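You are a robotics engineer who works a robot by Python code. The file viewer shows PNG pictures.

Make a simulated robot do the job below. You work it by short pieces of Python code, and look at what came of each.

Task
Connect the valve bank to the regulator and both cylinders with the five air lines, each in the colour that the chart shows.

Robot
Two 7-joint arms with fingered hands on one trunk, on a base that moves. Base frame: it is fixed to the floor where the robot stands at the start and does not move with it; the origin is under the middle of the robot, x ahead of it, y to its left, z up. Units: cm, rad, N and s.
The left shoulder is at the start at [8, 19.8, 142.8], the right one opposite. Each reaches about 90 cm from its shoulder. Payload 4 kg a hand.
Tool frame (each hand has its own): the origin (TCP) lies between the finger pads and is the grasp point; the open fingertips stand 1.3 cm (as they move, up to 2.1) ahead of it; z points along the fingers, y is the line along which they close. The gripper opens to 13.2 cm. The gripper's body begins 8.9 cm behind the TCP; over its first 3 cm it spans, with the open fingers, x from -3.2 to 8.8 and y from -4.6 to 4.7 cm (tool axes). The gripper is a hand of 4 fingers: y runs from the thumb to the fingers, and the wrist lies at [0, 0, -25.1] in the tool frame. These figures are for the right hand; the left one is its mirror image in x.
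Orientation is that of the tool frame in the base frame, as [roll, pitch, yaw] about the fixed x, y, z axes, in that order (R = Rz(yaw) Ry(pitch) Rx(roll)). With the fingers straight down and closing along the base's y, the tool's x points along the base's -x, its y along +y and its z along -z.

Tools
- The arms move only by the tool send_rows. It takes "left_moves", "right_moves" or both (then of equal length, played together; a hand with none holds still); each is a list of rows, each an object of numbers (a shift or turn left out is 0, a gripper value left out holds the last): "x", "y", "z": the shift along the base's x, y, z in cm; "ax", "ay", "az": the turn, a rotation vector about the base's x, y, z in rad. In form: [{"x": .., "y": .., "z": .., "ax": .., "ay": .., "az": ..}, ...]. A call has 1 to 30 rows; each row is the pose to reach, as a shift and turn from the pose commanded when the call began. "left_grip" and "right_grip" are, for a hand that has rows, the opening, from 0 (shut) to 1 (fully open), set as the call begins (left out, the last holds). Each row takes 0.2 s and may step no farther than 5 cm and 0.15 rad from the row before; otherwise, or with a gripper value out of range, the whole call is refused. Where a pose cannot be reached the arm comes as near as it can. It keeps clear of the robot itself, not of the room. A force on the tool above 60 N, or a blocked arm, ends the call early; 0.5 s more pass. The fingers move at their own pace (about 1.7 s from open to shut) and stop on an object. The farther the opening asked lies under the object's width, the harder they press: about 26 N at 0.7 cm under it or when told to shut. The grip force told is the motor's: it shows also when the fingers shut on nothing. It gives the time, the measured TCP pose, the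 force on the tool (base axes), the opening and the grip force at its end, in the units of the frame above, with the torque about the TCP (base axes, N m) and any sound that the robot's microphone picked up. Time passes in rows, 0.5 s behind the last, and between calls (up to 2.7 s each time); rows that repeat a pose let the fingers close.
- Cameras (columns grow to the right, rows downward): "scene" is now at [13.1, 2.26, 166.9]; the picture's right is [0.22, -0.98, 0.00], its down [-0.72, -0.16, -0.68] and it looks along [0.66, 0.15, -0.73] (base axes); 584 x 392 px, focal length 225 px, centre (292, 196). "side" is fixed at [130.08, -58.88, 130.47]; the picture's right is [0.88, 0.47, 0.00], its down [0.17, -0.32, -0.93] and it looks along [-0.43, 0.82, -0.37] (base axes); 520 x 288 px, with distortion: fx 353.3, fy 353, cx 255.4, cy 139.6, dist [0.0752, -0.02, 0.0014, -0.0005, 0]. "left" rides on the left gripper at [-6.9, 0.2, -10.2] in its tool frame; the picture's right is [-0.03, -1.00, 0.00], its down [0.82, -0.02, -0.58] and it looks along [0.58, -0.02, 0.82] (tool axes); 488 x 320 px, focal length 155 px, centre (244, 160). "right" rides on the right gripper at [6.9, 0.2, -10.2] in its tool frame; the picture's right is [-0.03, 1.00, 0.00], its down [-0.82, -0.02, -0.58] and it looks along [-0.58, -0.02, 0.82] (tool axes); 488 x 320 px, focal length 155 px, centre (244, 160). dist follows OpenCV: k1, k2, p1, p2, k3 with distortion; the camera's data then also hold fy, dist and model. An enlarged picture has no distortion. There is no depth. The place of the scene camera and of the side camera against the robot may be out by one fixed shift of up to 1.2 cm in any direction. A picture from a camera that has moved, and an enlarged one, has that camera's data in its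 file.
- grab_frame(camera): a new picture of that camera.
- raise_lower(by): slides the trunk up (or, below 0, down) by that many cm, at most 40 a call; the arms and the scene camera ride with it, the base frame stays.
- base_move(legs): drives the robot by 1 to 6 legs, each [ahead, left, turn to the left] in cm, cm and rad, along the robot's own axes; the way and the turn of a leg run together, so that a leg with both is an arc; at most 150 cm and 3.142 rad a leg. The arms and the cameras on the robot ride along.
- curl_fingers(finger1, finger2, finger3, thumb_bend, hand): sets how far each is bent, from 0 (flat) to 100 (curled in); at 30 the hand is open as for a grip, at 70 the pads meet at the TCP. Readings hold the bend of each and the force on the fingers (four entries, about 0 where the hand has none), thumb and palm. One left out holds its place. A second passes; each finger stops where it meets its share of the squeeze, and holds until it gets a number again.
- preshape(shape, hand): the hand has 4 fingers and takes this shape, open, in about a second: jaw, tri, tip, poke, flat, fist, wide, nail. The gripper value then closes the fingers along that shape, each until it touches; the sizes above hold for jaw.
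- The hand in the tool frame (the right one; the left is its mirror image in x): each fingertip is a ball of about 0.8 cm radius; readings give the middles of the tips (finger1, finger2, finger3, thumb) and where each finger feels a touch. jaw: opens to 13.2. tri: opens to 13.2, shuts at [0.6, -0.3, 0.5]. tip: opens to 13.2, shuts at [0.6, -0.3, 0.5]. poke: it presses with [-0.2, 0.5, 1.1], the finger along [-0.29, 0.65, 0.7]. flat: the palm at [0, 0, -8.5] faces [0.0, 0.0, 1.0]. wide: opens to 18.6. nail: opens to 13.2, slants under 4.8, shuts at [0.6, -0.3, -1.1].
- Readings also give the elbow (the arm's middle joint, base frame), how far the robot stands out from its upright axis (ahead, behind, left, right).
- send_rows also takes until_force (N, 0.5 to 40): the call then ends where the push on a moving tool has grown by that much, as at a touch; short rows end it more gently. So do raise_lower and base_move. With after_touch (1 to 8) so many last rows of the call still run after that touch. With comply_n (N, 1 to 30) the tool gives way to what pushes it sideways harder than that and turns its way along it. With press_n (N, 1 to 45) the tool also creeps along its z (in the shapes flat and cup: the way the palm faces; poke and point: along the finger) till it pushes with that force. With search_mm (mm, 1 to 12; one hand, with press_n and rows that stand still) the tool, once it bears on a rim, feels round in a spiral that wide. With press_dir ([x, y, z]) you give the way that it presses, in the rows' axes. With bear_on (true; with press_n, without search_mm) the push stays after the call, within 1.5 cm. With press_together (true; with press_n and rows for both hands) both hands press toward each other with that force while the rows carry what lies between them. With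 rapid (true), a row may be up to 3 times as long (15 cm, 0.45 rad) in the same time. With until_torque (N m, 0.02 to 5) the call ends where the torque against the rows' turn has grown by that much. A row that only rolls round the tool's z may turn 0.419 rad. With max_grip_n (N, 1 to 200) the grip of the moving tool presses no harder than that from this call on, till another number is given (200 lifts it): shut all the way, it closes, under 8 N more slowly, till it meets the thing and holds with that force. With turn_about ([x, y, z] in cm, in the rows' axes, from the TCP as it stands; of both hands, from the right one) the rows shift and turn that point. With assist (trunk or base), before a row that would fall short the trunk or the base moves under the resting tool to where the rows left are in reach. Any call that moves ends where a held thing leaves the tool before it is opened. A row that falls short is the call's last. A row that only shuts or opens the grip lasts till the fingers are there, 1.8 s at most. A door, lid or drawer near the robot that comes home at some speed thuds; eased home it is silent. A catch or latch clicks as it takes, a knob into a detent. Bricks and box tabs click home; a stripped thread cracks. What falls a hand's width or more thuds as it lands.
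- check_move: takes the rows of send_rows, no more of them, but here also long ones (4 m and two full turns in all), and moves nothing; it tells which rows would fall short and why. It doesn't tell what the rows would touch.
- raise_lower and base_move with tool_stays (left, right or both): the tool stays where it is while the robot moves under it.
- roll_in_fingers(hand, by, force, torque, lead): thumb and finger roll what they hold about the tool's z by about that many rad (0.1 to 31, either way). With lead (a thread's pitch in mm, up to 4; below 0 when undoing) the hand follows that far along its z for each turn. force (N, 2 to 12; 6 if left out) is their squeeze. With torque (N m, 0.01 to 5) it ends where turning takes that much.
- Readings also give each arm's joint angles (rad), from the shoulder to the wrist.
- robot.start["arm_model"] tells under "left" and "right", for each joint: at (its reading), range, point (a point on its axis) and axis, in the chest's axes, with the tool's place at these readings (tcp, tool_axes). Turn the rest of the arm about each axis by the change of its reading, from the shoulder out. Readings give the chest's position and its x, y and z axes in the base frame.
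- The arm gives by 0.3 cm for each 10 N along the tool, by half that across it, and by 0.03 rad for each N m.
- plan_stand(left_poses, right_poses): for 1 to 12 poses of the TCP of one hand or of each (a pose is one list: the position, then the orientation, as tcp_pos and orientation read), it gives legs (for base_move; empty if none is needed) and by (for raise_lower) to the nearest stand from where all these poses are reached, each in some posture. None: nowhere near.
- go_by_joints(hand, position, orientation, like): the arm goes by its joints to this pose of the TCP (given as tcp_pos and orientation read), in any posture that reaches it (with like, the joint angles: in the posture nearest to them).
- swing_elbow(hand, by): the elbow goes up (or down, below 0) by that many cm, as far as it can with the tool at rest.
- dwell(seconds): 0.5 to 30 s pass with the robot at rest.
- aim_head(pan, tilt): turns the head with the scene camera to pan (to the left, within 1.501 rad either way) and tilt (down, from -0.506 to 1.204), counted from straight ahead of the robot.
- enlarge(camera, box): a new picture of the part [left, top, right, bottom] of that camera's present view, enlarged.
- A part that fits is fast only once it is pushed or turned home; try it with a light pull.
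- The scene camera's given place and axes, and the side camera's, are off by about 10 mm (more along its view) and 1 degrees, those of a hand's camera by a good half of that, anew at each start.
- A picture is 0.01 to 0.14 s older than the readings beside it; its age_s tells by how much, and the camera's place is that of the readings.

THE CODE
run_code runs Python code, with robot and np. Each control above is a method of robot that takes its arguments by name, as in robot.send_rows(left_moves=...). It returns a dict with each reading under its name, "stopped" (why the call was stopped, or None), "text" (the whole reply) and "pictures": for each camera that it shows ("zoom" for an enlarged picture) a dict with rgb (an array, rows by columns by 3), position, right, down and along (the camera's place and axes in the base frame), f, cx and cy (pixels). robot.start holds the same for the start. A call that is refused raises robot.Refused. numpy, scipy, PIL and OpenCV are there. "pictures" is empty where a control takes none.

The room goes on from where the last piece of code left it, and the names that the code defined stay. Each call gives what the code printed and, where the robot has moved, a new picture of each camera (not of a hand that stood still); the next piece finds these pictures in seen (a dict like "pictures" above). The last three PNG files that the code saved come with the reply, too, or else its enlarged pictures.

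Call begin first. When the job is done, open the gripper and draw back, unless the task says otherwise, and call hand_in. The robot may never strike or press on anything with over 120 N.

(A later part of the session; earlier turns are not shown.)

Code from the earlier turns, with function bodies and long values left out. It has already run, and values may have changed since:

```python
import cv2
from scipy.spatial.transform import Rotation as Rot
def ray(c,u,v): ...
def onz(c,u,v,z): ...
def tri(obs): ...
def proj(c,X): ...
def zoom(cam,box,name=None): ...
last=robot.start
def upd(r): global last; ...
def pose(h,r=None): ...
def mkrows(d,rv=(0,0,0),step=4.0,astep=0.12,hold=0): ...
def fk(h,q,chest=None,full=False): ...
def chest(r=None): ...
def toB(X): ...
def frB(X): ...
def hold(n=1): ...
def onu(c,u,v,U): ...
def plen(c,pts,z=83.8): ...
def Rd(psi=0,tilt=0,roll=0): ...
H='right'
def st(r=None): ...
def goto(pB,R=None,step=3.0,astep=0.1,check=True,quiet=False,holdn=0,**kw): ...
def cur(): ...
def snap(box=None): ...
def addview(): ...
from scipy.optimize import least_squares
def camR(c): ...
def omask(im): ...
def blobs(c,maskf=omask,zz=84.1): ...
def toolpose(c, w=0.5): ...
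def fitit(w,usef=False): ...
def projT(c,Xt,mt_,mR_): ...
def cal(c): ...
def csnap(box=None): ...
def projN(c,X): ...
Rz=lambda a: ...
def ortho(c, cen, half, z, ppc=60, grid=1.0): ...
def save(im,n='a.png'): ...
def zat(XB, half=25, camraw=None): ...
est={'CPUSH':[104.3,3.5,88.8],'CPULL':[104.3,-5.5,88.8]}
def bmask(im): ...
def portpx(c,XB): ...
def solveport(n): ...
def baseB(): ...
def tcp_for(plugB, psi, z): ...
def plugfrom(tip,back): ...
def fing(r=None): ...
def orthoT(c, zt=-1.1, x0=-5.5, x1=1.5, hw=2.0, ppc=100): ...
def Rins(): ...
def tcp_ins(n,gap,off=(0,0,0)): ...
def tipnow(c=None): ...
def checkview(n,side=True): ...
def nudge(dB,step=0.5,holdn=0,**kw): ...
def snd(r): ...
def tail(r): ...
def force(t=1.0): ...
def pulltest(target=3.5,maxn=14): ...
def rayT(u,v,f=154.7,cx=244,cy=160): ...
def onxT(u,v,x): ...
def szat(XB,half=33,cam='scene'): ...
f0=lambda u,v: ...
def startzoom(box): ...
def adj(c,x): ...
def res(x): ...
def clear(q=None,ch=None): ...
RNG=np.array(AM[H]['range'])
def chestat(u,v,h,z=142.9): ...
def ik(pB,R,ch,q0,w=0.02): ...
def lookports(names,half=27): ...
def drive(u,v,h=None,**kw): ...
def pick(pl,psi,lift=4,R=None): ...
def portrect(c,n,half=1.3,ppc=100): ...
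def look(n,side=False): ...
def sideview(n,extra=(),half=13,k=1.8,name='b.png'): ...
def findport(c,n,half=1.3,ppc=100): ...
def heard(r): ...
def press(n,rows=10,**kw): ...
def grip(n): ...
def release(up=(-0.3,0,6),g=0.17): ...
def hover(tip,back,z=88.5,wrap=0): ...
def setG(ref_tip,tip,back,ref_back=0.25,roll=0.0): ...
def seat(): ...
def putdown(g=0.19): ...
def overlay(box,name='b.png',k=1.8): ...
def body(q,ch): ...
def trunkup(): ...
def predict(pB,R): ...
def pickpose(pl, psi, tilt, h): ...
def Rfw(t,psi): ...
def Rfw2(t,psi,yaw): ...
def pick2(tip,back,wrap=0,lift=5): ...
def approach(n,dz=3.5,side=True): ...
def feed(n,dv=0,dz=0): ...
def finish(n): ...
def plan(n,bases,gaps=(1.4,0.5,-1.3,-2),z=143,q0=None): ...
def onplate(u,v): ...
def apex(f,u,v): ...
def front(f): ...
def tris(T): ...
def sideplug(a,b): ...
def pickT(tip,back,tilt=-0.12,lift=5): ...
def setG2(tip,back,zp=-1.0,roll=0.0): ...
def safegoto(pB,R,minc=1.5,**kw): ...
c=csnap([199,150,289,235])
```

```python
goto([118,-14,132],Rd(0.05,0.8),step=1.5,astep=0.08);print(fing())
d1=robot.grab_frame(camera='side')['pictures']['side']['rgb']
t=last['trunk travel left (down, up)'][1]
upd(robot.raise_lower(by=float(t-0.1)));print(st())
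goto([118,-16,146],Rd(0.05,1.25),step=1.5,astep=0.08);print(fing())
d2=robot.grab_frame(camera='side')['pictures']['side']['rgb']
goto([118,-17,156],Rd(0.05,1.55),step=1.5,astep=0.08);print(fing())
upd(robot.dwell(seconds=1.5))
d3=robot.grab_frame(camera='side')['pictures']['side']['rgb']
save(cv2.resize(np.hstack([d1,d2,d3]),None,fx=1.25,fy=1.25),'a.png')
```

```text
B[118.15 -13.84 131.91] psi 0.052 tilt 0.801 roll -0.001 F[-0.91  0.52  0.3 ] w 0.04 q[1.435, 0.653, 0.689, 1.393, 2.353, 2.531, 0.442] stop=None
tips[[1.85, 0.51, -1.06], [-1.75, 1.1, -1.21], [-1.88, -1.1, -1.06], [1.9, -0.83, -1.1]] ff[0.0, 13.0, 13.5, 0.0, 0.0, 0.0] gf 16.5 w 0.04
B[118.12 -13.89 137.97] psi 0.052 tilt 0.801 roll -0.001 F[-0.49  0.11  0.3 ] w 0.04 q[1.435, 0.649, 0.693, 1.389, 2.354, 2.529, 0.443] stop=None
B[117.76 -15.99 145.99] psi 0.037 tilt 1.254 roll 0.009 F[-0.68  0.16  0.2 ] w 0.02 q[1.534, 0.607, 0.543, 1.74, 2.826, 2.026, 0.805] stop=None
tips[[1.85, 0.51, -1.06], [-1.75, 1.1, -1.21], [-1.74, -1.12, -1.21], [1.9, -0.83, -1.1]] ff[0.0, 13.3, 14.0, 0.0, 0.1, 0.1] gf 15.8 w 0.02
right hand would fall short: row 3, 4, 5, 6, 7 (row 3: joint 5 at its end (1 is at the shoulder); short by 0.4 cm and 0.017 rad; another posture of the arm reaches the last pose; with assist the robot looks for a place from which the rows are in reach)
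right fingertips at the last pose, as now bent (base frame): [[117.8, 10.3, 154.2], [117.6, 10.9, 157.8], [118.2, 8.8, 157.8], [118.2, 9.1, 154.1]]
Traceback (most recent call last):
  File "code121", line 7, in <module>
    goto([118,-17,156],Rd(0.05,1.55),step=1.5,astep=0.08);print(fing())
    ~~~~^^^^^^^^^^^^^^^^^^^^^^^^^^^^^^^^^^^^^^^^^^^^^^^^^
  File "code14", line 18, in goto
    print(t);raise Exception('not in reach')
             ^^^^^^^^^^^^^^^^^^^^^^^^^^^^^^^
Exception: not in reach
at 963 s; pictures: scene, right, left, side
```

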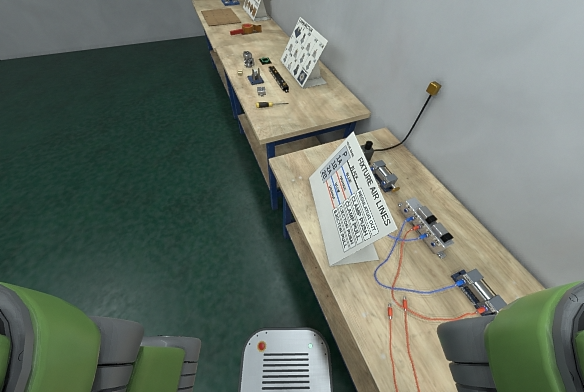

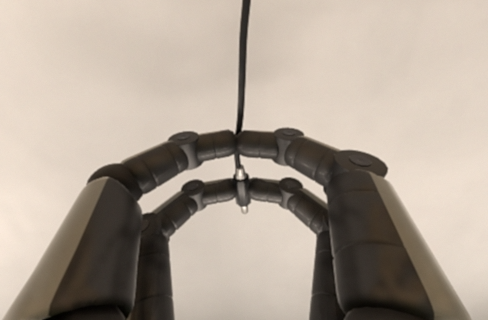

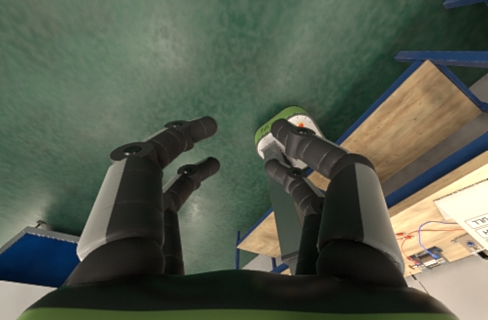

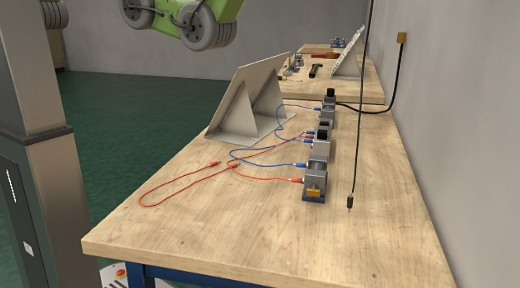

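```python
for pB,R in [([118,-17,154],Rd(0.05,1.25)),([116,-22,154],Rd(0.05,1.3)),([112,-26,154],Rd(0.05,1.3))]:
    p,Rc=pose(H);rows=mkrows(frB(pB)-p,(R*Rc.inv()).as_rotvec(),1.5,0.08,0)
    print(robot.check_move(right_moves=rows)['text'][:250])
print(baseB())
```

```text
every row is in reach
right fingertips at the last pose, as now bent (base frame): [[117.3, 10.2, 152.7], [118.1, 11.0, 156.1], [118.7, 8.9, 156.1], [117.7, 8.9, 152.5]]
right hand would fall short: row 6, 7 (row 6: joint 5 at its end (1 is at the shoulder); short by 1.4 cm and 0.017 rad; another posture of the arm reaches the last pose; with assist the robot looks for a place from which the rows are in reach)
right 
right hand would fall short: row 5, 6, 7, 8, 9, 10 (row 5: joint 5 at its end (1 is at the shoulder); short by 0.7 cm and 0.0 rad; another posture of the arm reaches the last pose; with assist the robot looks for a place from which the rows are in re
[37.08 -5.54  1.2 ]
at 966 s; pictures: scene, side
```

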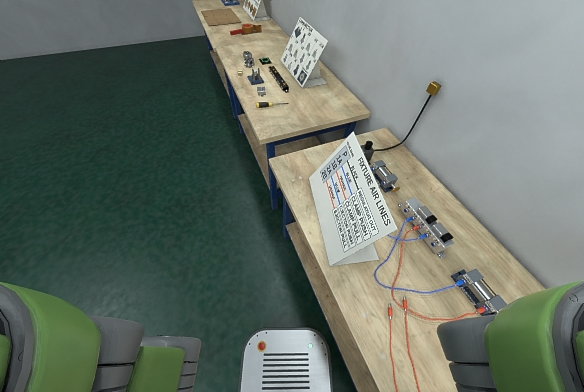

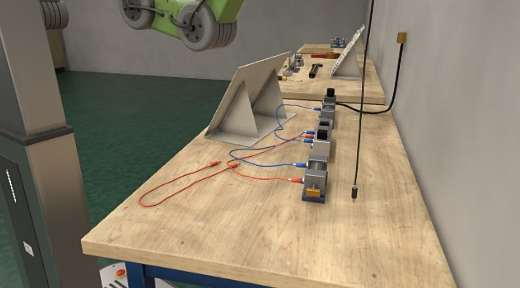

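```python
goto([118,-17,154],Rd(0.05,1.25),step=1.2,astep=0.08)
upd(robot.dwell(seconds=1.0))
d1=robot.grab_frame(camera='side')['pictures']['side']['rgb']
drive(33,-13,1.2);print(st(),baseB())
upd(robot.dwell(seconds=1.0))
d2=robot.grab_frame(camera='side')['pictures']['side']['rgb']
save(cv2.resize(np.hstack([d1,d2]),None,fx=1.8,fy=1.8),'a.png');print(fing())
```

```text
B[118.14 -17.11 154.03] psi 0.049 tilt 1.252 roll 0.009 F[-0.48 -0.3   0.1 ] w 0.02 q[1.56, 0.834, 0.59, 1.548, 2.794, 2.15, 0.757] stop=None
base [ 33.04 -12.77   1.2 ] None B[113.78 -25.15 154.07] psi 0.036 tilt 1.257 roll 0.021 F[-0.67 -0.25 -0.8 ] w 0.02 q[1.56, 0.834, 0.59, 1.548, 2.794, 2.147, 0.759] stop=None
B[113.78 -25.15 154.07] psi 0.036 tilt 1.257 roll 0.021 F[-0.67 -0.25 -0.8 ] w 0.02 q[1.56, 0.834, 0.59, 1.548, 2.794, 2.147, 0.759] stop=None [ 33.04 -12.77   1.2 ]
tips[[1.85, 0.51, -1.06], [-1.75, 1.1, -1.21], [-1.74, -1.12, -1.21], [1.9, -0.83, -1.1]] ff[0.0, 13.5, 14.0, 0.1, 0.0, 0.0] gf 15.8 w 0.02
at 975 s; pictures: scene, right, left, side, a.png
```

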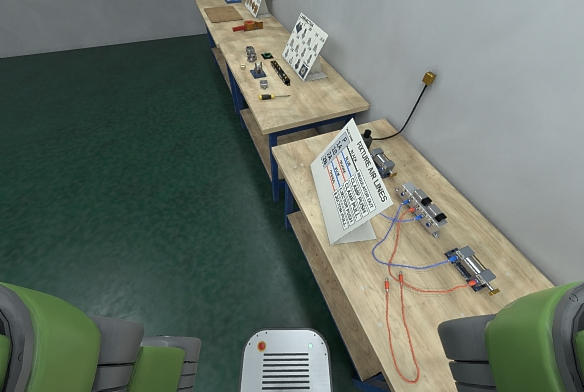

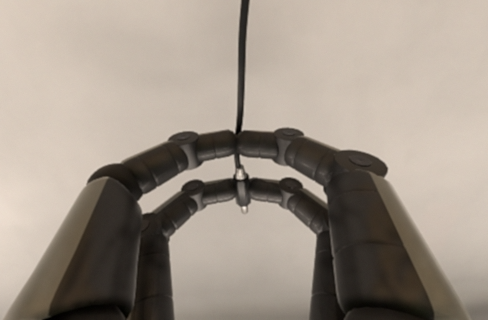

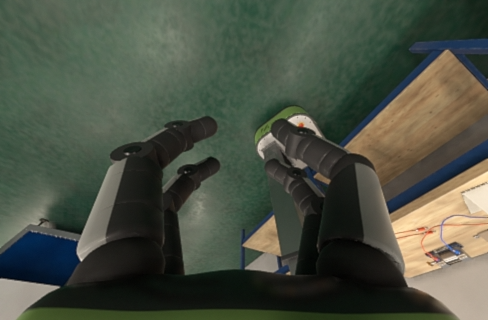

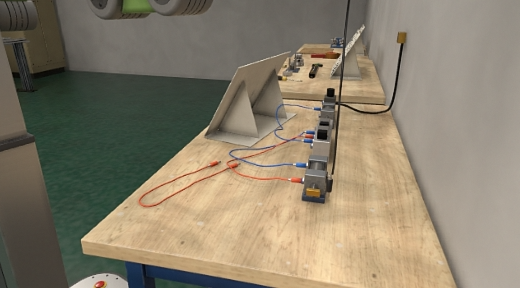

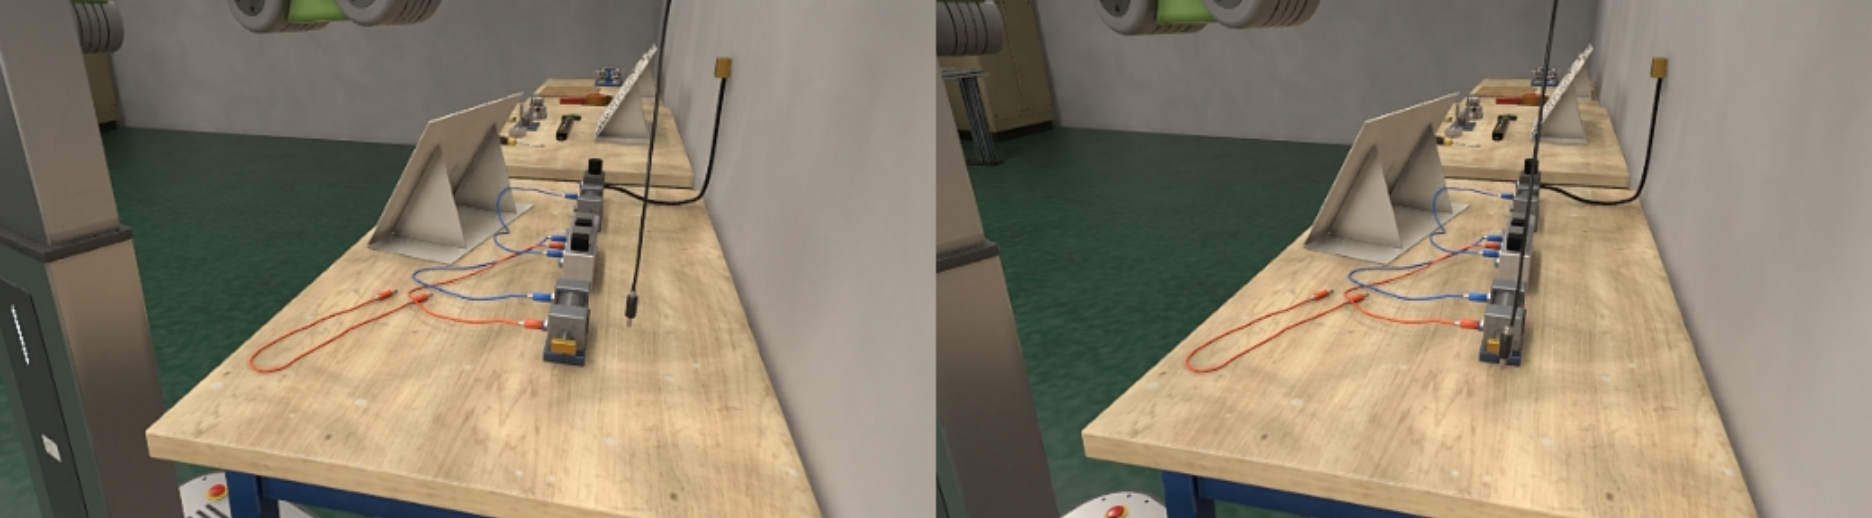

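```python
drive(17,-12.5,1.2)
upd(robot.dwell(seconds=2.0))
upd(robot.raise_lower(by=-7));print(st())
upd(robot.dwell(seconds=1.0))
d2=robot.grab_frame(camera='side')['pictures']['side']
save(cv2.resize(d2['rgb'],None,fx=3,fy=3,interpolation=cv2.INTER_CUBIC),'a.png');print(fing())
def chk(pB,R,step=1.5,astep=0.08):
    p,Rc=pose(H);rows=mkrows(frB(pB)-p,(R*Rc.inv()).as_rotvec(),step,astep,0)
    t=robot.check_move(right_moves=rows[-30:] if len(rows)<=30 else rows[::2])['text'].split('\n')[0];print(pB,t[:260])
chk([96,-14,134],Rd(0.6,1.0));chk([94,0,118],Rd(0.9,0.6));chk([92,12,102],Rd(1.0,0.25),step=2.5)
```

```text
base [ 17.39 -12.45   1.2 ] None B[ 97.94 -24.54 154.2 ] psi 0.049 tilt 1.257 roll 0.006 F[ 0.92 -0.01 -1.  ] w 0.02 q[1.56, 0.834, 0.59, 1.548, 2.794, 2.149, 0.759] stop=None
B[ 98.26 -24.61 147.01] psi 0.049 tilt 1.255 roll 0.006 F[ 0.07  0.29 -0.1 ] w 0.02 q[1.56, 0.836, 0.574, 1.562, 2.793, 2.15, 0.759] stop=None
tips[[1.85, 0.51, -1.06], [-1.75, 1.1, -1.21], [-1.74, -1.12, -1.21], [1.9, -0.83, -1.1]] ff[0.0, 13.4, 14.1, 0.0, 0.0, 0.0] gf 15.6 w 0.02
[96, -14, 134] right hand would fall short: row 7, 8, 9, 10, 11, 12 (row 7: joint 5 at its end (1 is at the shoulder); short by 1.3 cm and 0.052 rad; another posture of the arm reaches the last pose; with assist the robot looks for a place from which the rows are in reach)
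[94, 0, 118] every row is in reach
[92, 12, 102] every row is in reach
at 987 s; pictures: scene, right, left, side, a.png
```

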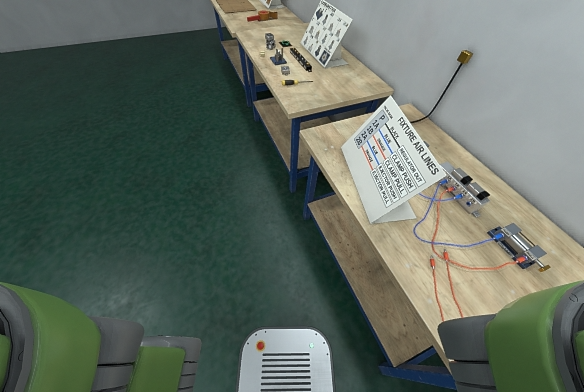

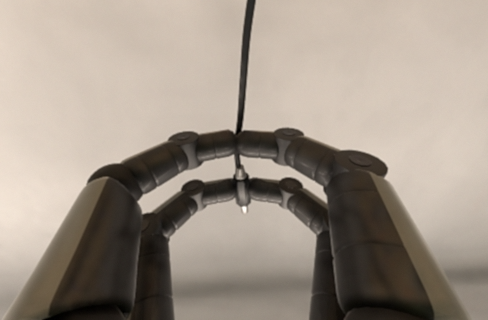

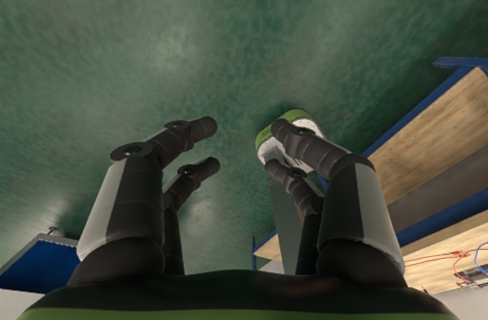

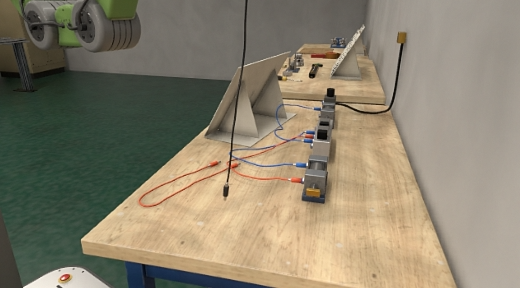

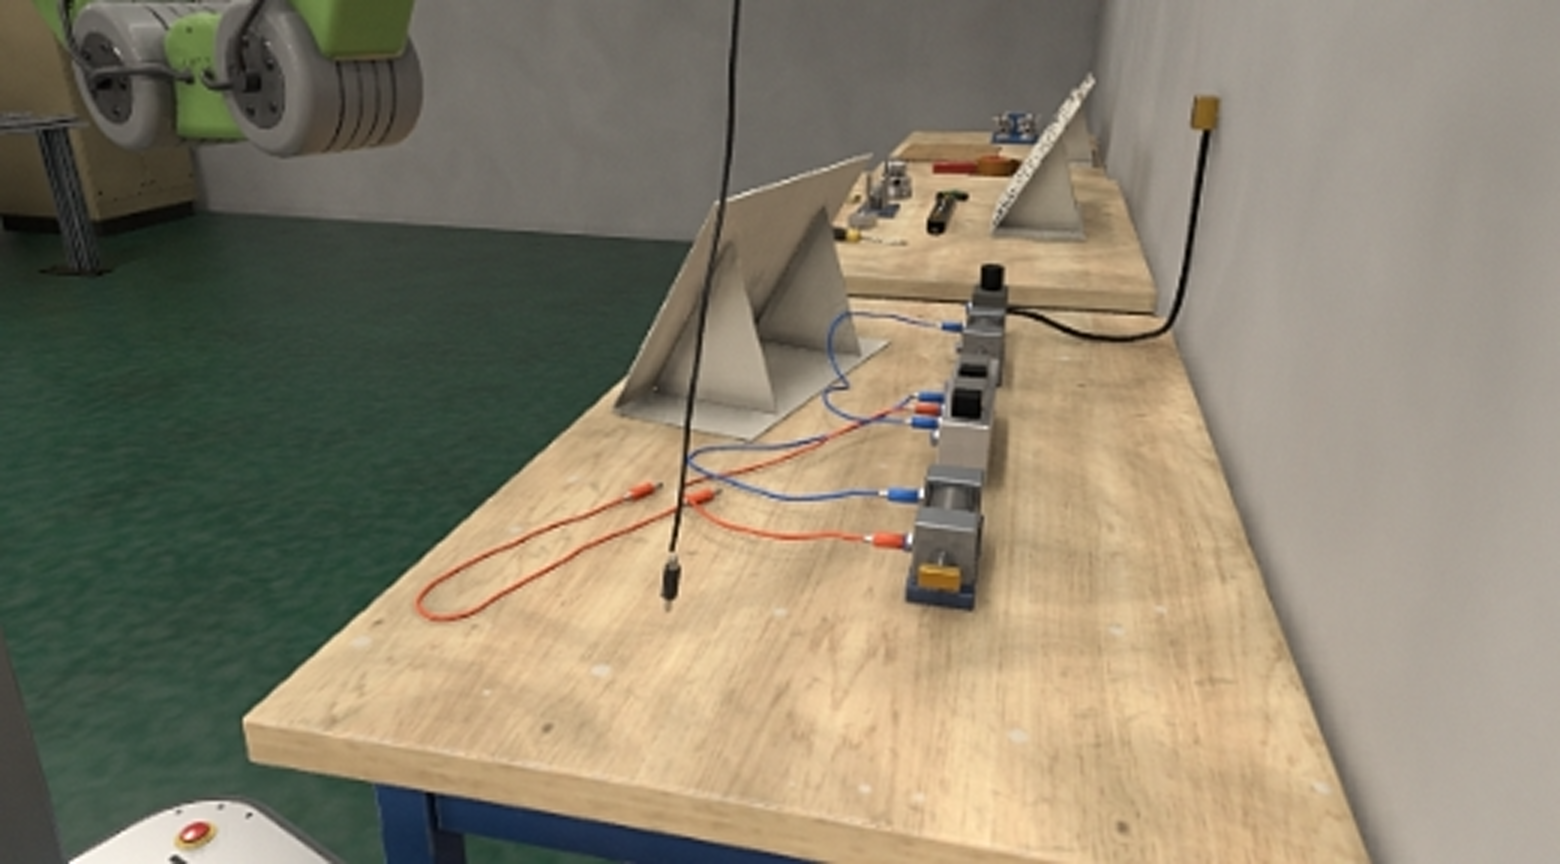

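```python
ims=[]
def sg(): ims.append(robot.grab_frame(camera='side')['pictures']['side']['rgb'])
upd(robot.dwell(seconds=3))
goto([98.5,-21,140],Rd(0.15,1.1),step=0.8,astep=0.04);sg()
goto([97.5,-11,130],Rd(0.5,0.8),step=1.0,astep=0.05);sg()
goto([95.5,0,118],Rd(0.9,0.55),step=1.2,astep=0.05);sg();print(clear())
save(cv2.resize(np.hstack(ims),None,fx=1.25,fy=1.25),'a.png');print(fing())
```

```text
B[ 98.49 -20.88 139.96] psi 0.149 tilt 1.103 roll -0.007 F[ 0.04 -0.73 -0.5 ] w 0.02 q[1.503, 0.735, 0.593, 1.559, 2.728, 2.272, 0.634] stop=None
B[ 97.49 -11.13 130.14] psi 0.498 tilt 0.795 roll 0.008 F[-0.41 -0.42  0.7 ] w 0.02 q[1.372, 0.658, 0.665, 1.368, 2.594, 2.595, 0.216] stop=None
B[ 95.28   0.09 117.97] psi 0.899 tilt 0.553 roll -0.004 F[-0.09 -0.39  0.1 ] w 0.02 q[1.157, 0.543, 0.663, 1.215, 2.489, 2.646, -0.11] stop=None
(22.1, 'f1')
tips[[1.76, 0.5, -0.99], [-1.75, 1.1, -1.21], [-1.74, -1.12, -1.21], [1.9, -0.83, -1.1]] ff[0.1, 13.4, 14.0, 0.0, 0.1, 0.0] gf 15.9 w 0.02
at 1003 s; pictures: scene, right, side, a.png
```

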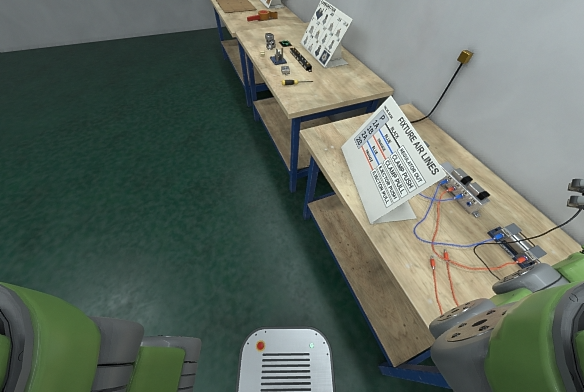

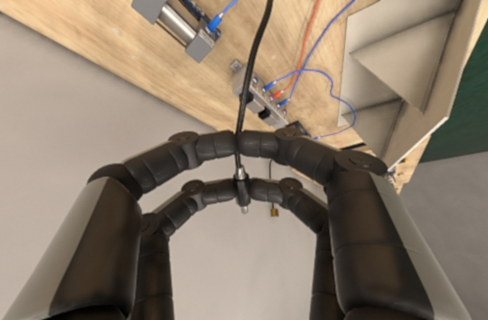

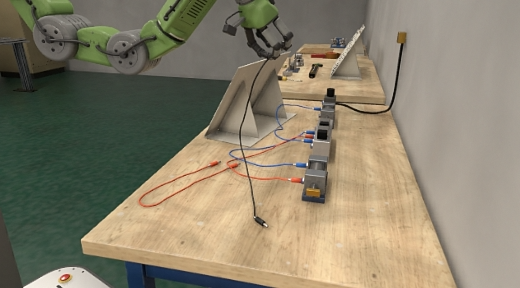

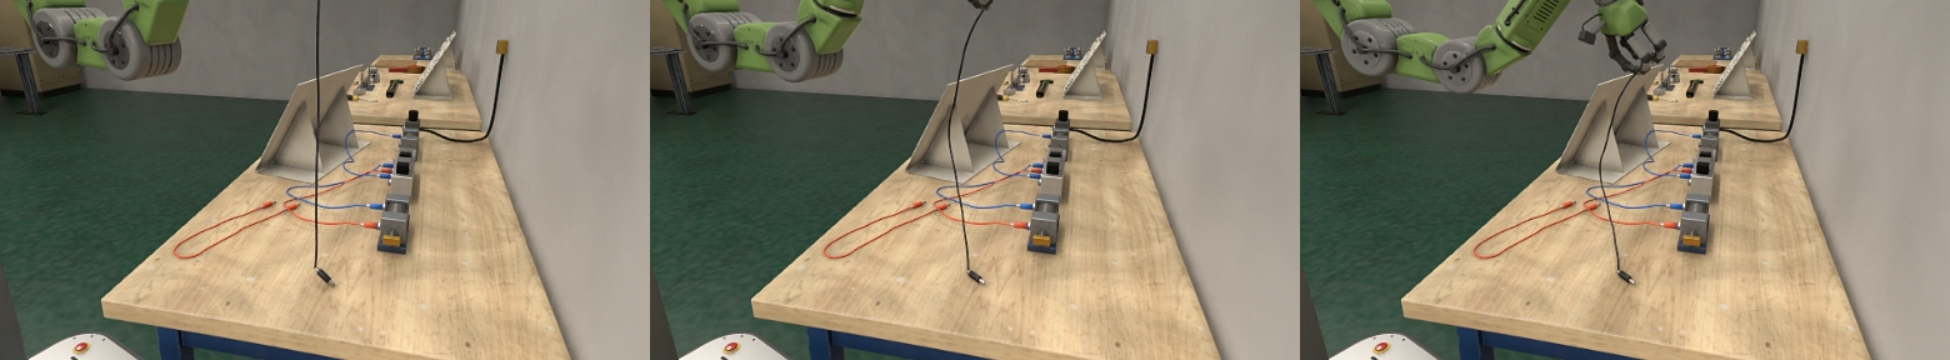

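```python
goto([96,10,106],Rd(0.7,0.25),step=1.2,astep=0.05);print(clear())
trunkup()
drive(36.6,-6,1.2,tool_stays='right');print(clear())
goto([98,18,100],Rd(0.35,0.1),step=1.2,astep=0.05);print(clear(),fing())
upd(robot.dwell(seconds=0.5))
c=csnap([199,150,289,235]);save(orthoT(c,-1.0,x0=-6.5),'a.png')
```

```text
B[ 96.19   9.9  106.13] psi 0.707 tilt 0.248 roll 0.001 F[-0.75 -0.13  0.6 ] w 0.04 q[0.871, 0.723, 0.361, 1.005, 2.358, 2.358, 0.351] stop=None
(12.0, 'f1')
chest z 142.77
base [36.15 -5.57  1.21] None B[ 95.77  10.61 106.23] psi 0.709 tilt 0.249 roll 0.006 F[-0.53 -1.83 -1.6 ] w 0.04 q[0.876, -0.187, 0.808, 1.62, 2.112, 2.686, 0.115] stop=None
(11.3, 'f1')
B[98.19 18.05 99.85] psi 0.352 tilt 0.103 roll -0.002 F[-0.35 -0.64  0.5 ] w 0.04 q[0.679, 0.161, 0.463, 1.417, 2.121, 2.522, 0.738] stop=None
(8.2, 'fore') tips[[1.76, 0.5, -0.99], [-1.75, 1.1, -1.21], [-1.74, -1.12, -1.21], [1.9, -0.83, -1.1]] ff[0.0, 13.4, 13.9, 0.0, 0.0, 0.0] gf 15.5 w 0.04
at 1018 s; pictures: scene, right, left, side, a.png
```

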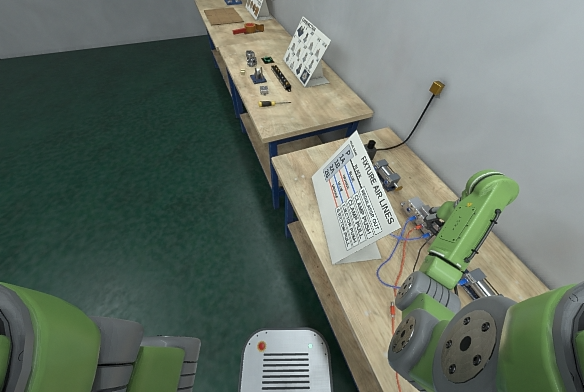

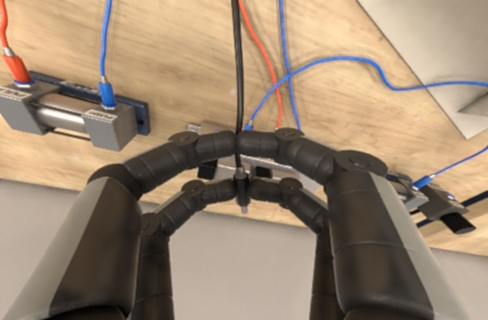

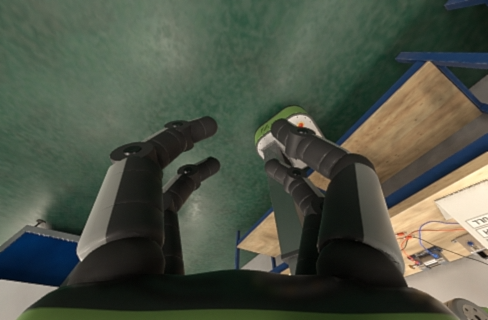

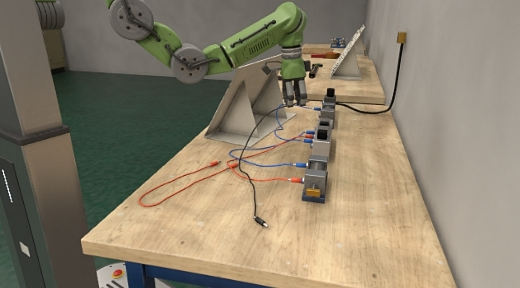

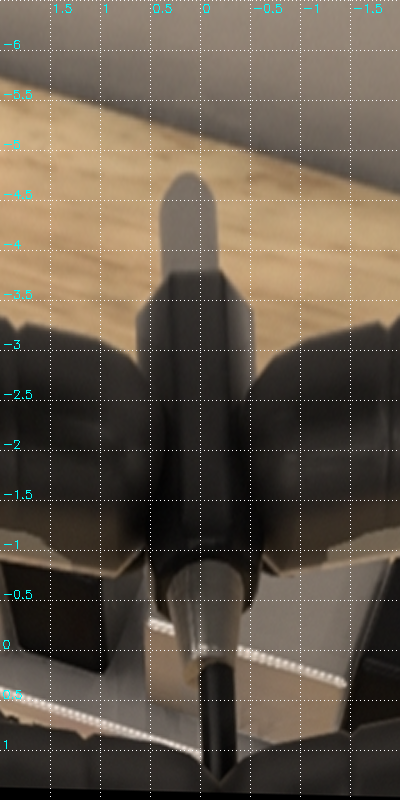

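```python
print(est)
setG2((-4.78,0.12),(0.13,-0.1),-1.0,roll=-0.26)
plan('P',[(36.6,v,1.2) for v in (-12,-6,-2,3,8,14)],q0=last['right_joint angles'])
```

```text
{'CPUSH': array([104.  ,   1.81,  87.96]), 'CPULL': array([104.17,  -7.13,  87.95]), 'P': array([103.77,  32.27,  87.97]), '1A': array([103.77,  28.27,  87.97]), '1B': array([103.77,  24.27,  87.97]), '2A': array([103.77,  20.24,  87.97]), '2B': array([103.9 ,  16.18,  87.97]), 'EPULL': array([103.38,  47.85,  88.  ]), 'EPUSH': array([103.27,  56.79,  87.95]), 'REG': array([103.12,  67.15,  88.05])}
{'tip': array([-4.44,  0.12, -1.1 ]), 'yaw': 0.04994172177297046, 'pitch': 0.036751985454328936, 'roll': -0.26} s 2.613269935071666
P (36.6, -12, 1.2) [(4.95, (4.6, 'fore')), (5.29, (4.9, 'fore')), (5.99, (5.6, 'fore')), (6.27, (5.9, 'fore'))] [ 0.35  1.1  -0.21  0.33  2.59  1.43  2.08]
P (36.6, -6, 1.2) [(2.32, (4.5, 'fore')), (2.67, (4.8, 'fore')), (3.4, (5.5, 'elbow')), (3.69, (5.7, 'elbow'))] [ 0.41  1.09 -0.21  0.33  2.54  1.52  2.  ]
P (36.6, -2, 1.2) [(0.69, (4.3, 'fore')), (1.05, (4.7, 'fore')), (1.8, (5.3, 'elbow')), (2.1, (5.5, 'elbow'))] [ 0.46  1.07 -0.21  0.33  2.51  1.57  1.94]
P (36.6, 3, 1.2) [(0.01, (-0.2, 'elbow')), (0.0, (0.9, 'elbow')), (0.01, (4.1, 'elbow')), (0.25, (5.3, 'elbow'))] [ 0.52  1.06 -0.21  0.33  2.47  1.63  1.86]
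P (36.6, 8, 1.2) [(0.0, (-2.8, 'elbow')), (0.0, (-2.0, 'elbow')), (0.0, (-0.2, 'elbow')), (0.0, (0.5, 'elbow'))] [0.6  0.66 0.08 0.67 2.32 1.93 1.61]
P (36.6, 14, 1.2) [(0.0, (-4.2, 'elbow')), (0.0, (-4.3, 'elbow')), (0.0, (-2.9, 'elbow')), (0.0, (-2.3, 'elbow'))] [0.69 0.46 0.18 0.87 2.24 2.05 1.42]
at 1018 s; pictures: none, as the robot has not moved
```

```python
def ikE(pB,R,ch,q0,ez,we=0.3):
    p=frB(pB);Rm=R.as_matrix();q0=np.clip(np.array(q0,float),RNG[:,0]+0.021,RNG[:,1]-0.021)
    def f(q):
        P,Rt,pts,axs=fk(H,q,ch,True);return np.r_[5*(P-p),100*Rot.from_matrix(Rt@Rm.T).as_rotvec(),we*(pts[3][2]-ez),0.02*(q-q0)]
    s=least_squares(f,q0,bounds=(RNG[:,0]+0.03,RNG[:,1]-0.03));P,Rt,pts,axs=fk(H,s.x,ch,True)
    return s.x,float(np.linalg.norm(s.fun[:6]))/5,toB(pts[3])
def planE(n,b,gaps=(1.4,-1.6),ezs=(120,126,132,138),z=142.8,q0=None):
    ch=chestat(b[0],b[1],b[2],z);print(n,b)
    for g in gaps:
        q=q0 or last['right_joint angles'];o=[]
        for ez in ezs:
            q,e,el=ikE(tcp_ins(n,g),Rins(),ch,q,ez);o.append(f'e{e:.2f} el{el[2]:.0f} {clear(q,ch)}')
        print('   ',g,o,np.round(q,2))
print(RNG)
for v in (3,6,10,16,24): planE('P',(36.6,v,1.2))
```

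```text
[[-1.87  1.87]
 [-1.15  2.16]
 [-0.45  1.66]
 [ 0.03  2.57]
 [-2.86  2.86]
 [-2.86  2.86]
 [-3.    3.  ]]
P (36.6, 3, 1.2)
    1.4 ["e0.00 el120 (-0.3, 'elbow')", "e0.00 el126 (3.6, 'fore')", "e0.03 el126 (3.6, 'fore')", "e0.05 el126 (3.7, 'fore')"] [0.48 0.67 0.46 0.06 2.46 1.68 1.87]
    -1.6 ["e0.13 el124 (3.6, 'elbow')", "e0.02 el126 (4.9, 'elbow')", "e0.12 el128 (6.5, 'elbow')", "e0.22 el129 (7.0, 'fore')"] [ 0.52  1.15 -0.21  0.13  2.52  1.5   1.93]
P (36.6, 6, 1.2)
    1.4 ["e0.00 el120 (-0.6, 'elbow')", "e0.00 el125 (2.7, 'elbow')", "e0.02 el125 (2.7, 'elbow')", "e0.03 el125 (2.7, 'elbow')"] [0.53 0.48 0.69 0.06 2.43 1.72 1.8 ]
    -1.6 ["e0.00 el120 (0.8, 'elbow')", "e0.00 el126 (4.6, 'elbow')", "e0.03 el126 (4.7, 'elbow')", "e0.06 el126 (4.7, 'elbow')"] [0.56 0.73 0.38 0.06 2.46 1.64 1.82]
P (36.6, 10, 1.2)
    1.4 ["e0.00 el120 (-0.9, 'elbow')", "e0.00 el124 (1.9, 'fore')", "e0.01 el124 (1.9, 'fore')", "e0.02 el124 (1.9, 'fore')"] [0.59 0.3  0.9  0.06 2.41 1.74 1.73]
    -1.6 ["e0.00 el120 (0.1, 'elbow')", "e0.00 el125 (3.3, 'elbow')", "e0.02 el125 (3.3, 'elbow')", "e0.03 el125 (3.3, 'elbow')"] [0.62 0.49 0.68 0.06 2.43 1.69 1.73]
P (36.6, 16, 1.2)
    1.4 ["e0.00 el120 (-1.1, 'fore')", "e0.00 el124 (1.1, 'fore')", "e0.01 el124 (1.1, 'fore')", "e0.02 el124 (1.1, 'fore')"] [0.7  0.09 1.12 0.06 2.4  1.73 1.63]
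    -1.6 ["e0.00 el120 (-0.7, 'elbow')", "e0.00 el124 (2.1, 'elbow')", "e0.01 el124 (2.1, 'elbow')", "e0.02 el124 (2.1, 'elbow')"] [0.72 0.26 0.94 0.06 2.4  1.71 1.62]
P (36.6, 24, 1.2)
    1.4 ["e0.00 el120 (-1.4, 'fore')", "e0.00 el124 (0.6, 'fore')", "e0.01 el124 (0.6, 'fore')", "e0.02 el124 (0.6, 'fore')"] [ 0.86 -0.11  1.32  0.06  2.39  1.68  1.5 ]
    -1.6 ["e0.00 el120 (-1.0, 'elbow')", "e0.00 el124 (1.4, 'fore')", "e0.01 el124 (1.4, 'fore')", "e0.02 el124 (1.4, 'fore')"] [0.88 0.06 1.15 0.06 2.39 1.68 1.48]
at 1018 s; pictures: none, as the robot has not moved
```

```python
upd(robot.swing_elbow(hand=H,by=6));print(clear())
drive(36.9,5.3,1.2,tool_stays='right');trunkup()
upd(robot.swing_elbow(hand=H,by=8));print(clear(),last['right_elbow'],st())
print(tcp_ins('P',1.4,(0,0,8)),predict(tcp_ins('P',1.4,(0,0,8)),Rins()))
safegoto(tcp_ins('P',1.4,(0.5,-4,10)),Rins(),step=1.2,astep=0.06)
upd(robot.swing_elbow(hand=H,by=6));print(clear(),last['right_elbow'])
print(predict(tcp_ins('P',1.4,(0,0,4)),Rins()))
```

```text
(9.8, 'cam')
base [37.06  5.14  1.2 ] None B[ 98.04  17.86 100.1 ] psi 0.347 tilt 0.103 roll -0.001 F[-0.05  0.22 -1.  ] w 0.04 q[0.904, -0.36, 1.21, 1.033, 2.353, 2.227, 0.731] stop=None
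chest z 143.25
(9.7, 'cam') [62.54, 23.04, 125.11] B[ 98.    18.06 100.38] psi 0.347 tilt 0.103 roll -0.002 F[ 0.06 -0.63  0.6 ] w 0.04 q[0.904, -0.515, 1.653, 0.565, 2.508, 1.955, 0.887] stop=None
[97.9  32.05 95.04] ((5.5, 'elbow'), 0.01)
B[98.46 27.97 96.73] psi -0.042 tilt -0.023 roll -0.256 F[-0.42  0.41 -0.6 ] w 0.04 q[0.595, 0.148, 1.14, 0.286, 2.19, 2.175, 1.44] stop=None
   clear (6.1, 'elbow') (5.6, 'elbow') 142.59
(7.0, 'cam') [68.68, 33.46, 127.23]
((4.9, 'elbow'), 0.0)
at 1027 s; pictures: scene, right, left, side
```

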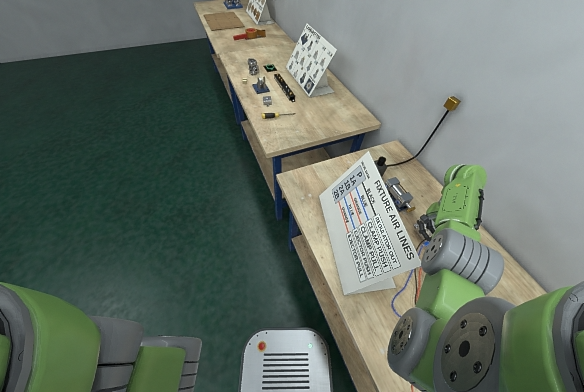

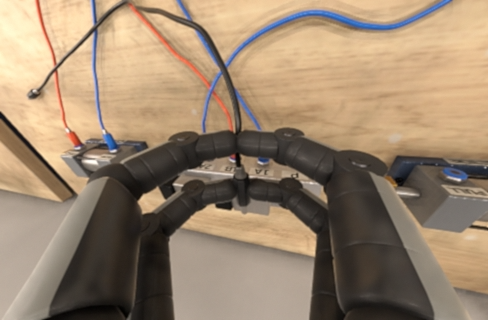

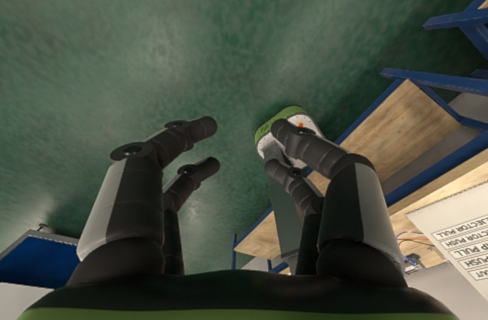

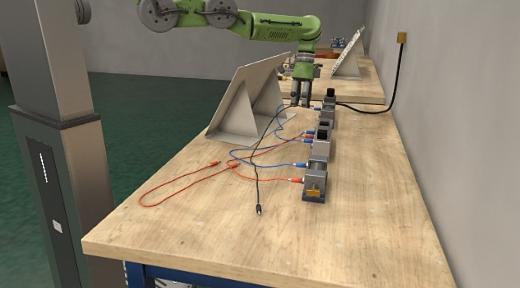

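```python
safegoto(tcp_ins('P',1.4,(0,0,4.5)),Rins(),step=0.8,until_force=4)
trunkup();upd(robot.swing_elbow(hand=H,by=5));print(clear(),last['right_elbow'])
c=csnap([199,150,289,235]);save(orthoT(c,-1.0,x0=-6.5),'c.png')
safegoto(tcp_ins('P',1.4),Rins(),step=0.4,until_force=3)
e=look('P');sideview('P',[(tipnow(),(255,255,0))],half=16)
```

```text
B[97.88 32.07 91.78] psi -0.044 tilt -0.025 roll -0.260 F[0.31 0.03 0.  ] w 0.04 q[0.524, 0.325, 0.899, 0.22, 2.302, 2.002, 1.634] stop=None
   clear (5.1, 'elbow') ((3.1, 'elbow'), (3.9, 'elbow')) 142.45
chest z 142.83
(4.6, 'elbow') [69.69, 36.83, 125.39]
B[97.91 32.   87.15] psi -0.042 tilt -0.016 roll -0.262 F[ 0.4 -0.5  0.7] w 0.04 q[0.52, 0.4, 0.714, 0.225, 2.374, 1.847, 1.738] stop=None
   clear (2.9, 'elbow') ((0.9, 'elbow'), (2.8, 'elbow')) 143.09
port seen [103.77  32.23  87.8 ] q 0.89 tip [102.41  32.25  88.08] gap 1.36 err v 0.02 z 0.28 (2.7, 'elbow')
port px [550.81 259.75] px per cm u,v,z [[46.6, 3.9], [4.6, -15.2], [2.8, -43.5]]
at 1038 s; pictures: scene, right, left, side, c.png, a.png, b.png
```

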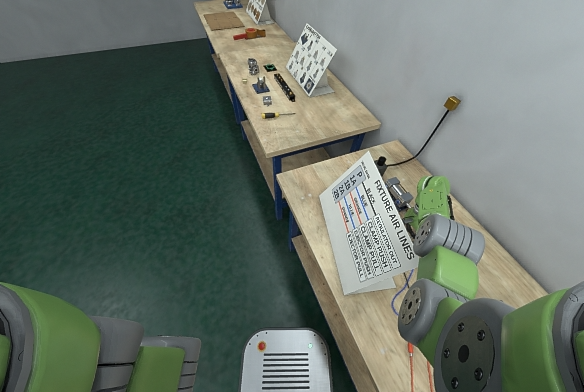

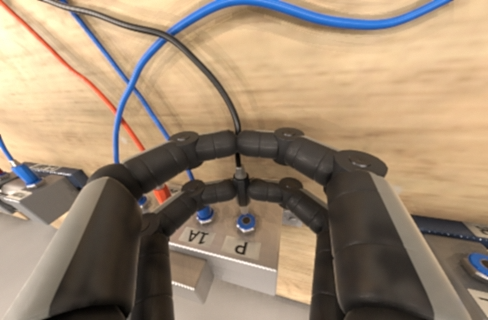

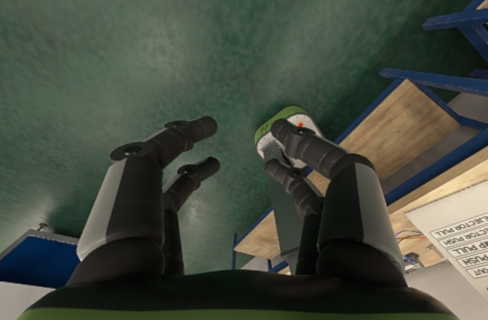

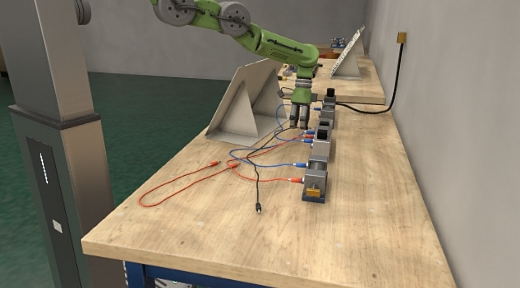

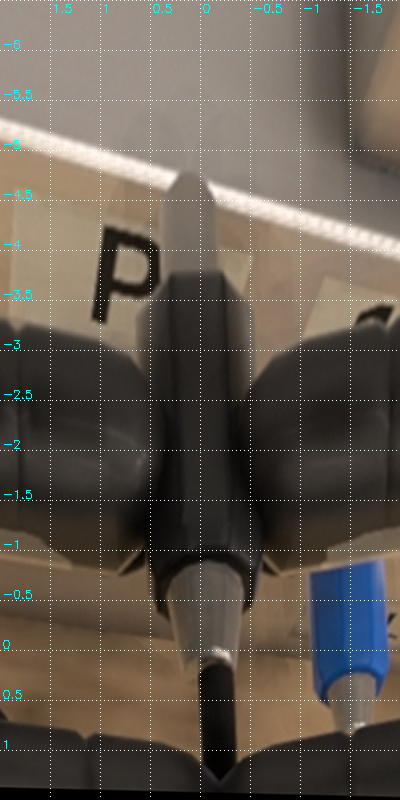

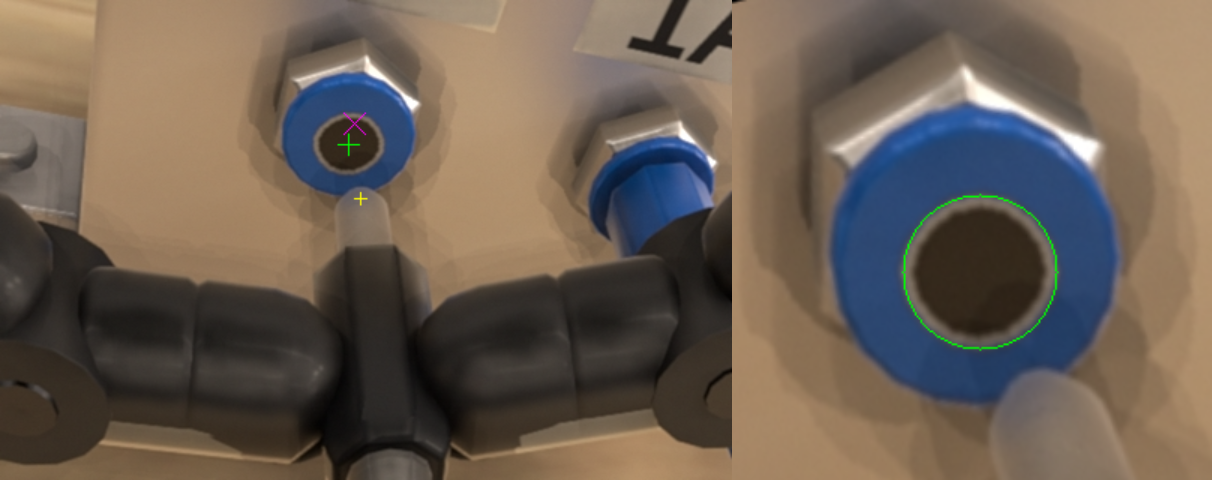

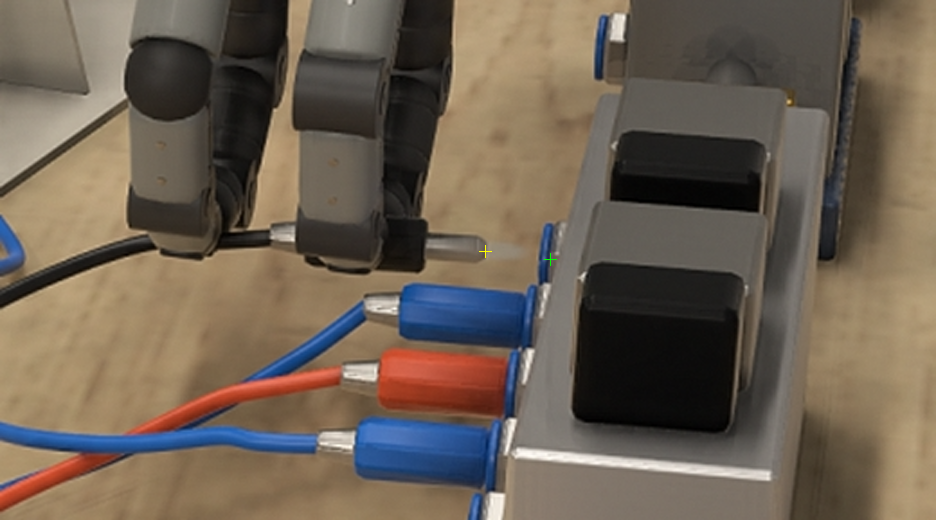

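```python
est['P']=np.array([103.66,32.25,87.95])
nudge([0.8,0,-0.13],step=0.15,until_force=3)
e=look('P');sideview('P',[(tipnow(),(255,255,0))],half=10)
```

```text
B[98.63 31.95 87.17] psi -0.042 tilt -0.016 roll -0.264 F[ 0.85 -0.3  -0.4 ] w 0.04 q[0.531, 0.452, 0.677, 0.18, 2.389, 1.806, 1.752] stop=None
port seen [103.66  32.27  87.95] q 0.70 tip [103.19  32.16  88.22] gap 0.47 err v -0.10 z 0.27 (1.8, 'elbow')
port px [601.78 260.05] px per cm u,v,z [[74.7, 6.3], [7.4, -24.3], [4.5, -69.8]]
at 1040 s; pictures: scene, right, side, a.png, b.png
```

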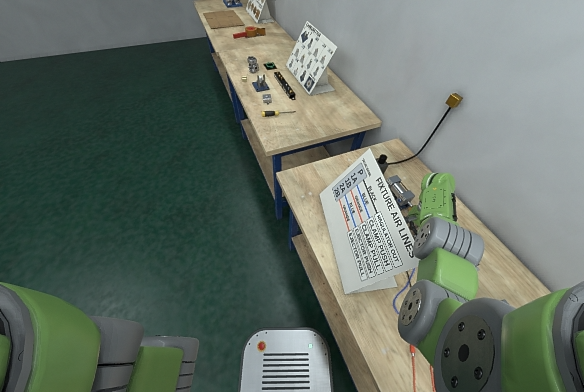

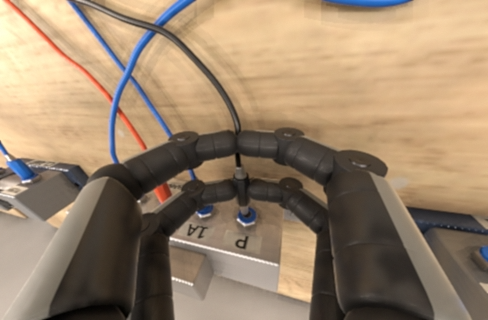

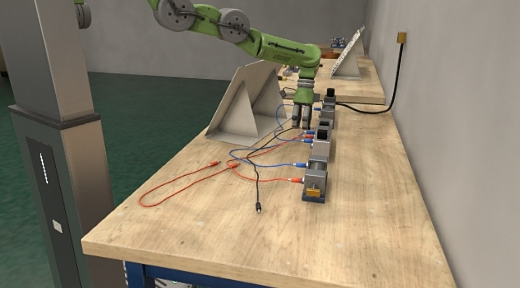

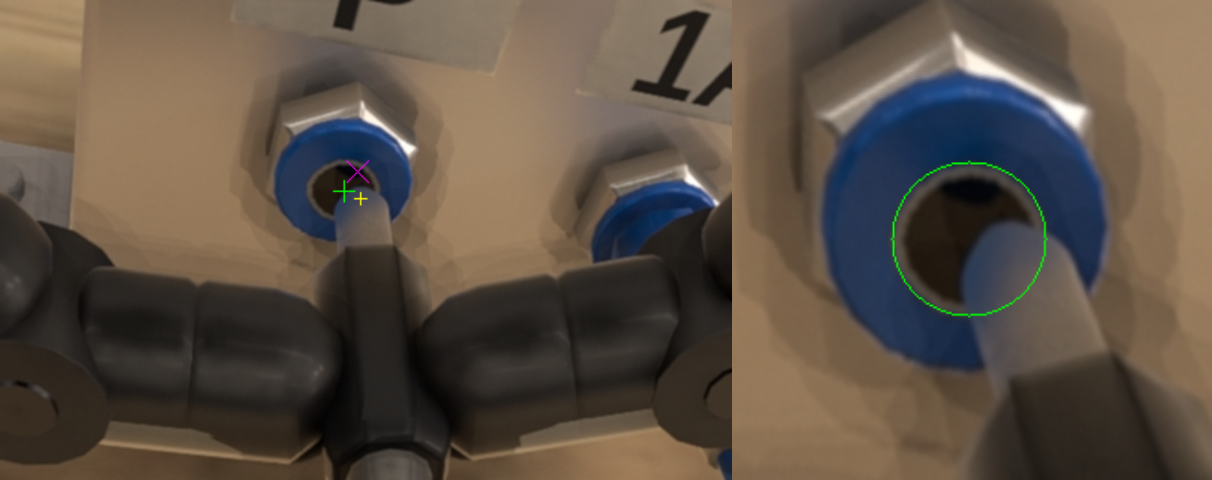

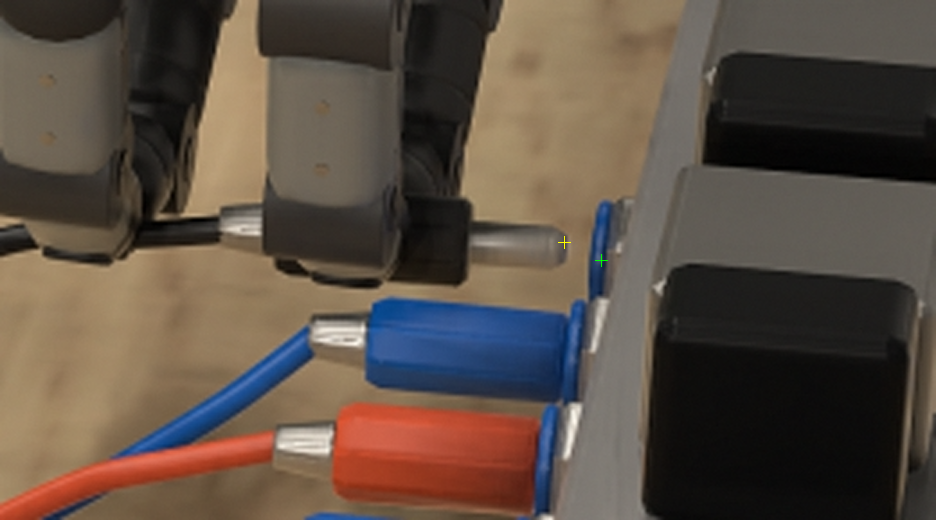

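```python
upd(robot.swing_elbow(hand=H,by=4));print(clear(),st())
e=look('P')
nudge([0.24,-e[1]+0.01,-(e[2]-0.12)],step=0.1,until_force=3)
e=look('P');sideview('P',[(tipnow(),(255,255,0))],half=10)
```

```text
(2.6, 'elbow') B[98.68 31.99 87.17] psi -0.042 tilt -0.017 roll -0.264 F[-0.39  0.09  0.2 ] w 0.04 q[0.531, 0.489, 0.665, 0.106, 2.417, 1.744, 1.789] stop=None
port seen [103.66  32.27  87.95] q 0.70 tip [103.2   32.17  88.21] gap 0.46 err v -0.09 z 0.25 (2.6, 'elbow')
B[99.09 32.21 87.14] psi -0.042 tilt -0.016 roll -0.264 F[ 0.07 -0.12  0.3 ] w 0.04 q[0.531, 0.478, 0.658, 0.161, 2.396, 1.792, 1.761] stop=None
port seen [103.66  32.3   88.05] q 0.75 tip [103.48  32.36  88.11] gap 0.18 err v 0.06 z 0.06 (2.0, 'elbow')
port px [601.78 260.05] px per cm u,v,z [[74.7, 6.3], [7.4, -24.3], [4.5, -69.8]]
at 1043 s; pictures: scene, side, a.png, b.png
```

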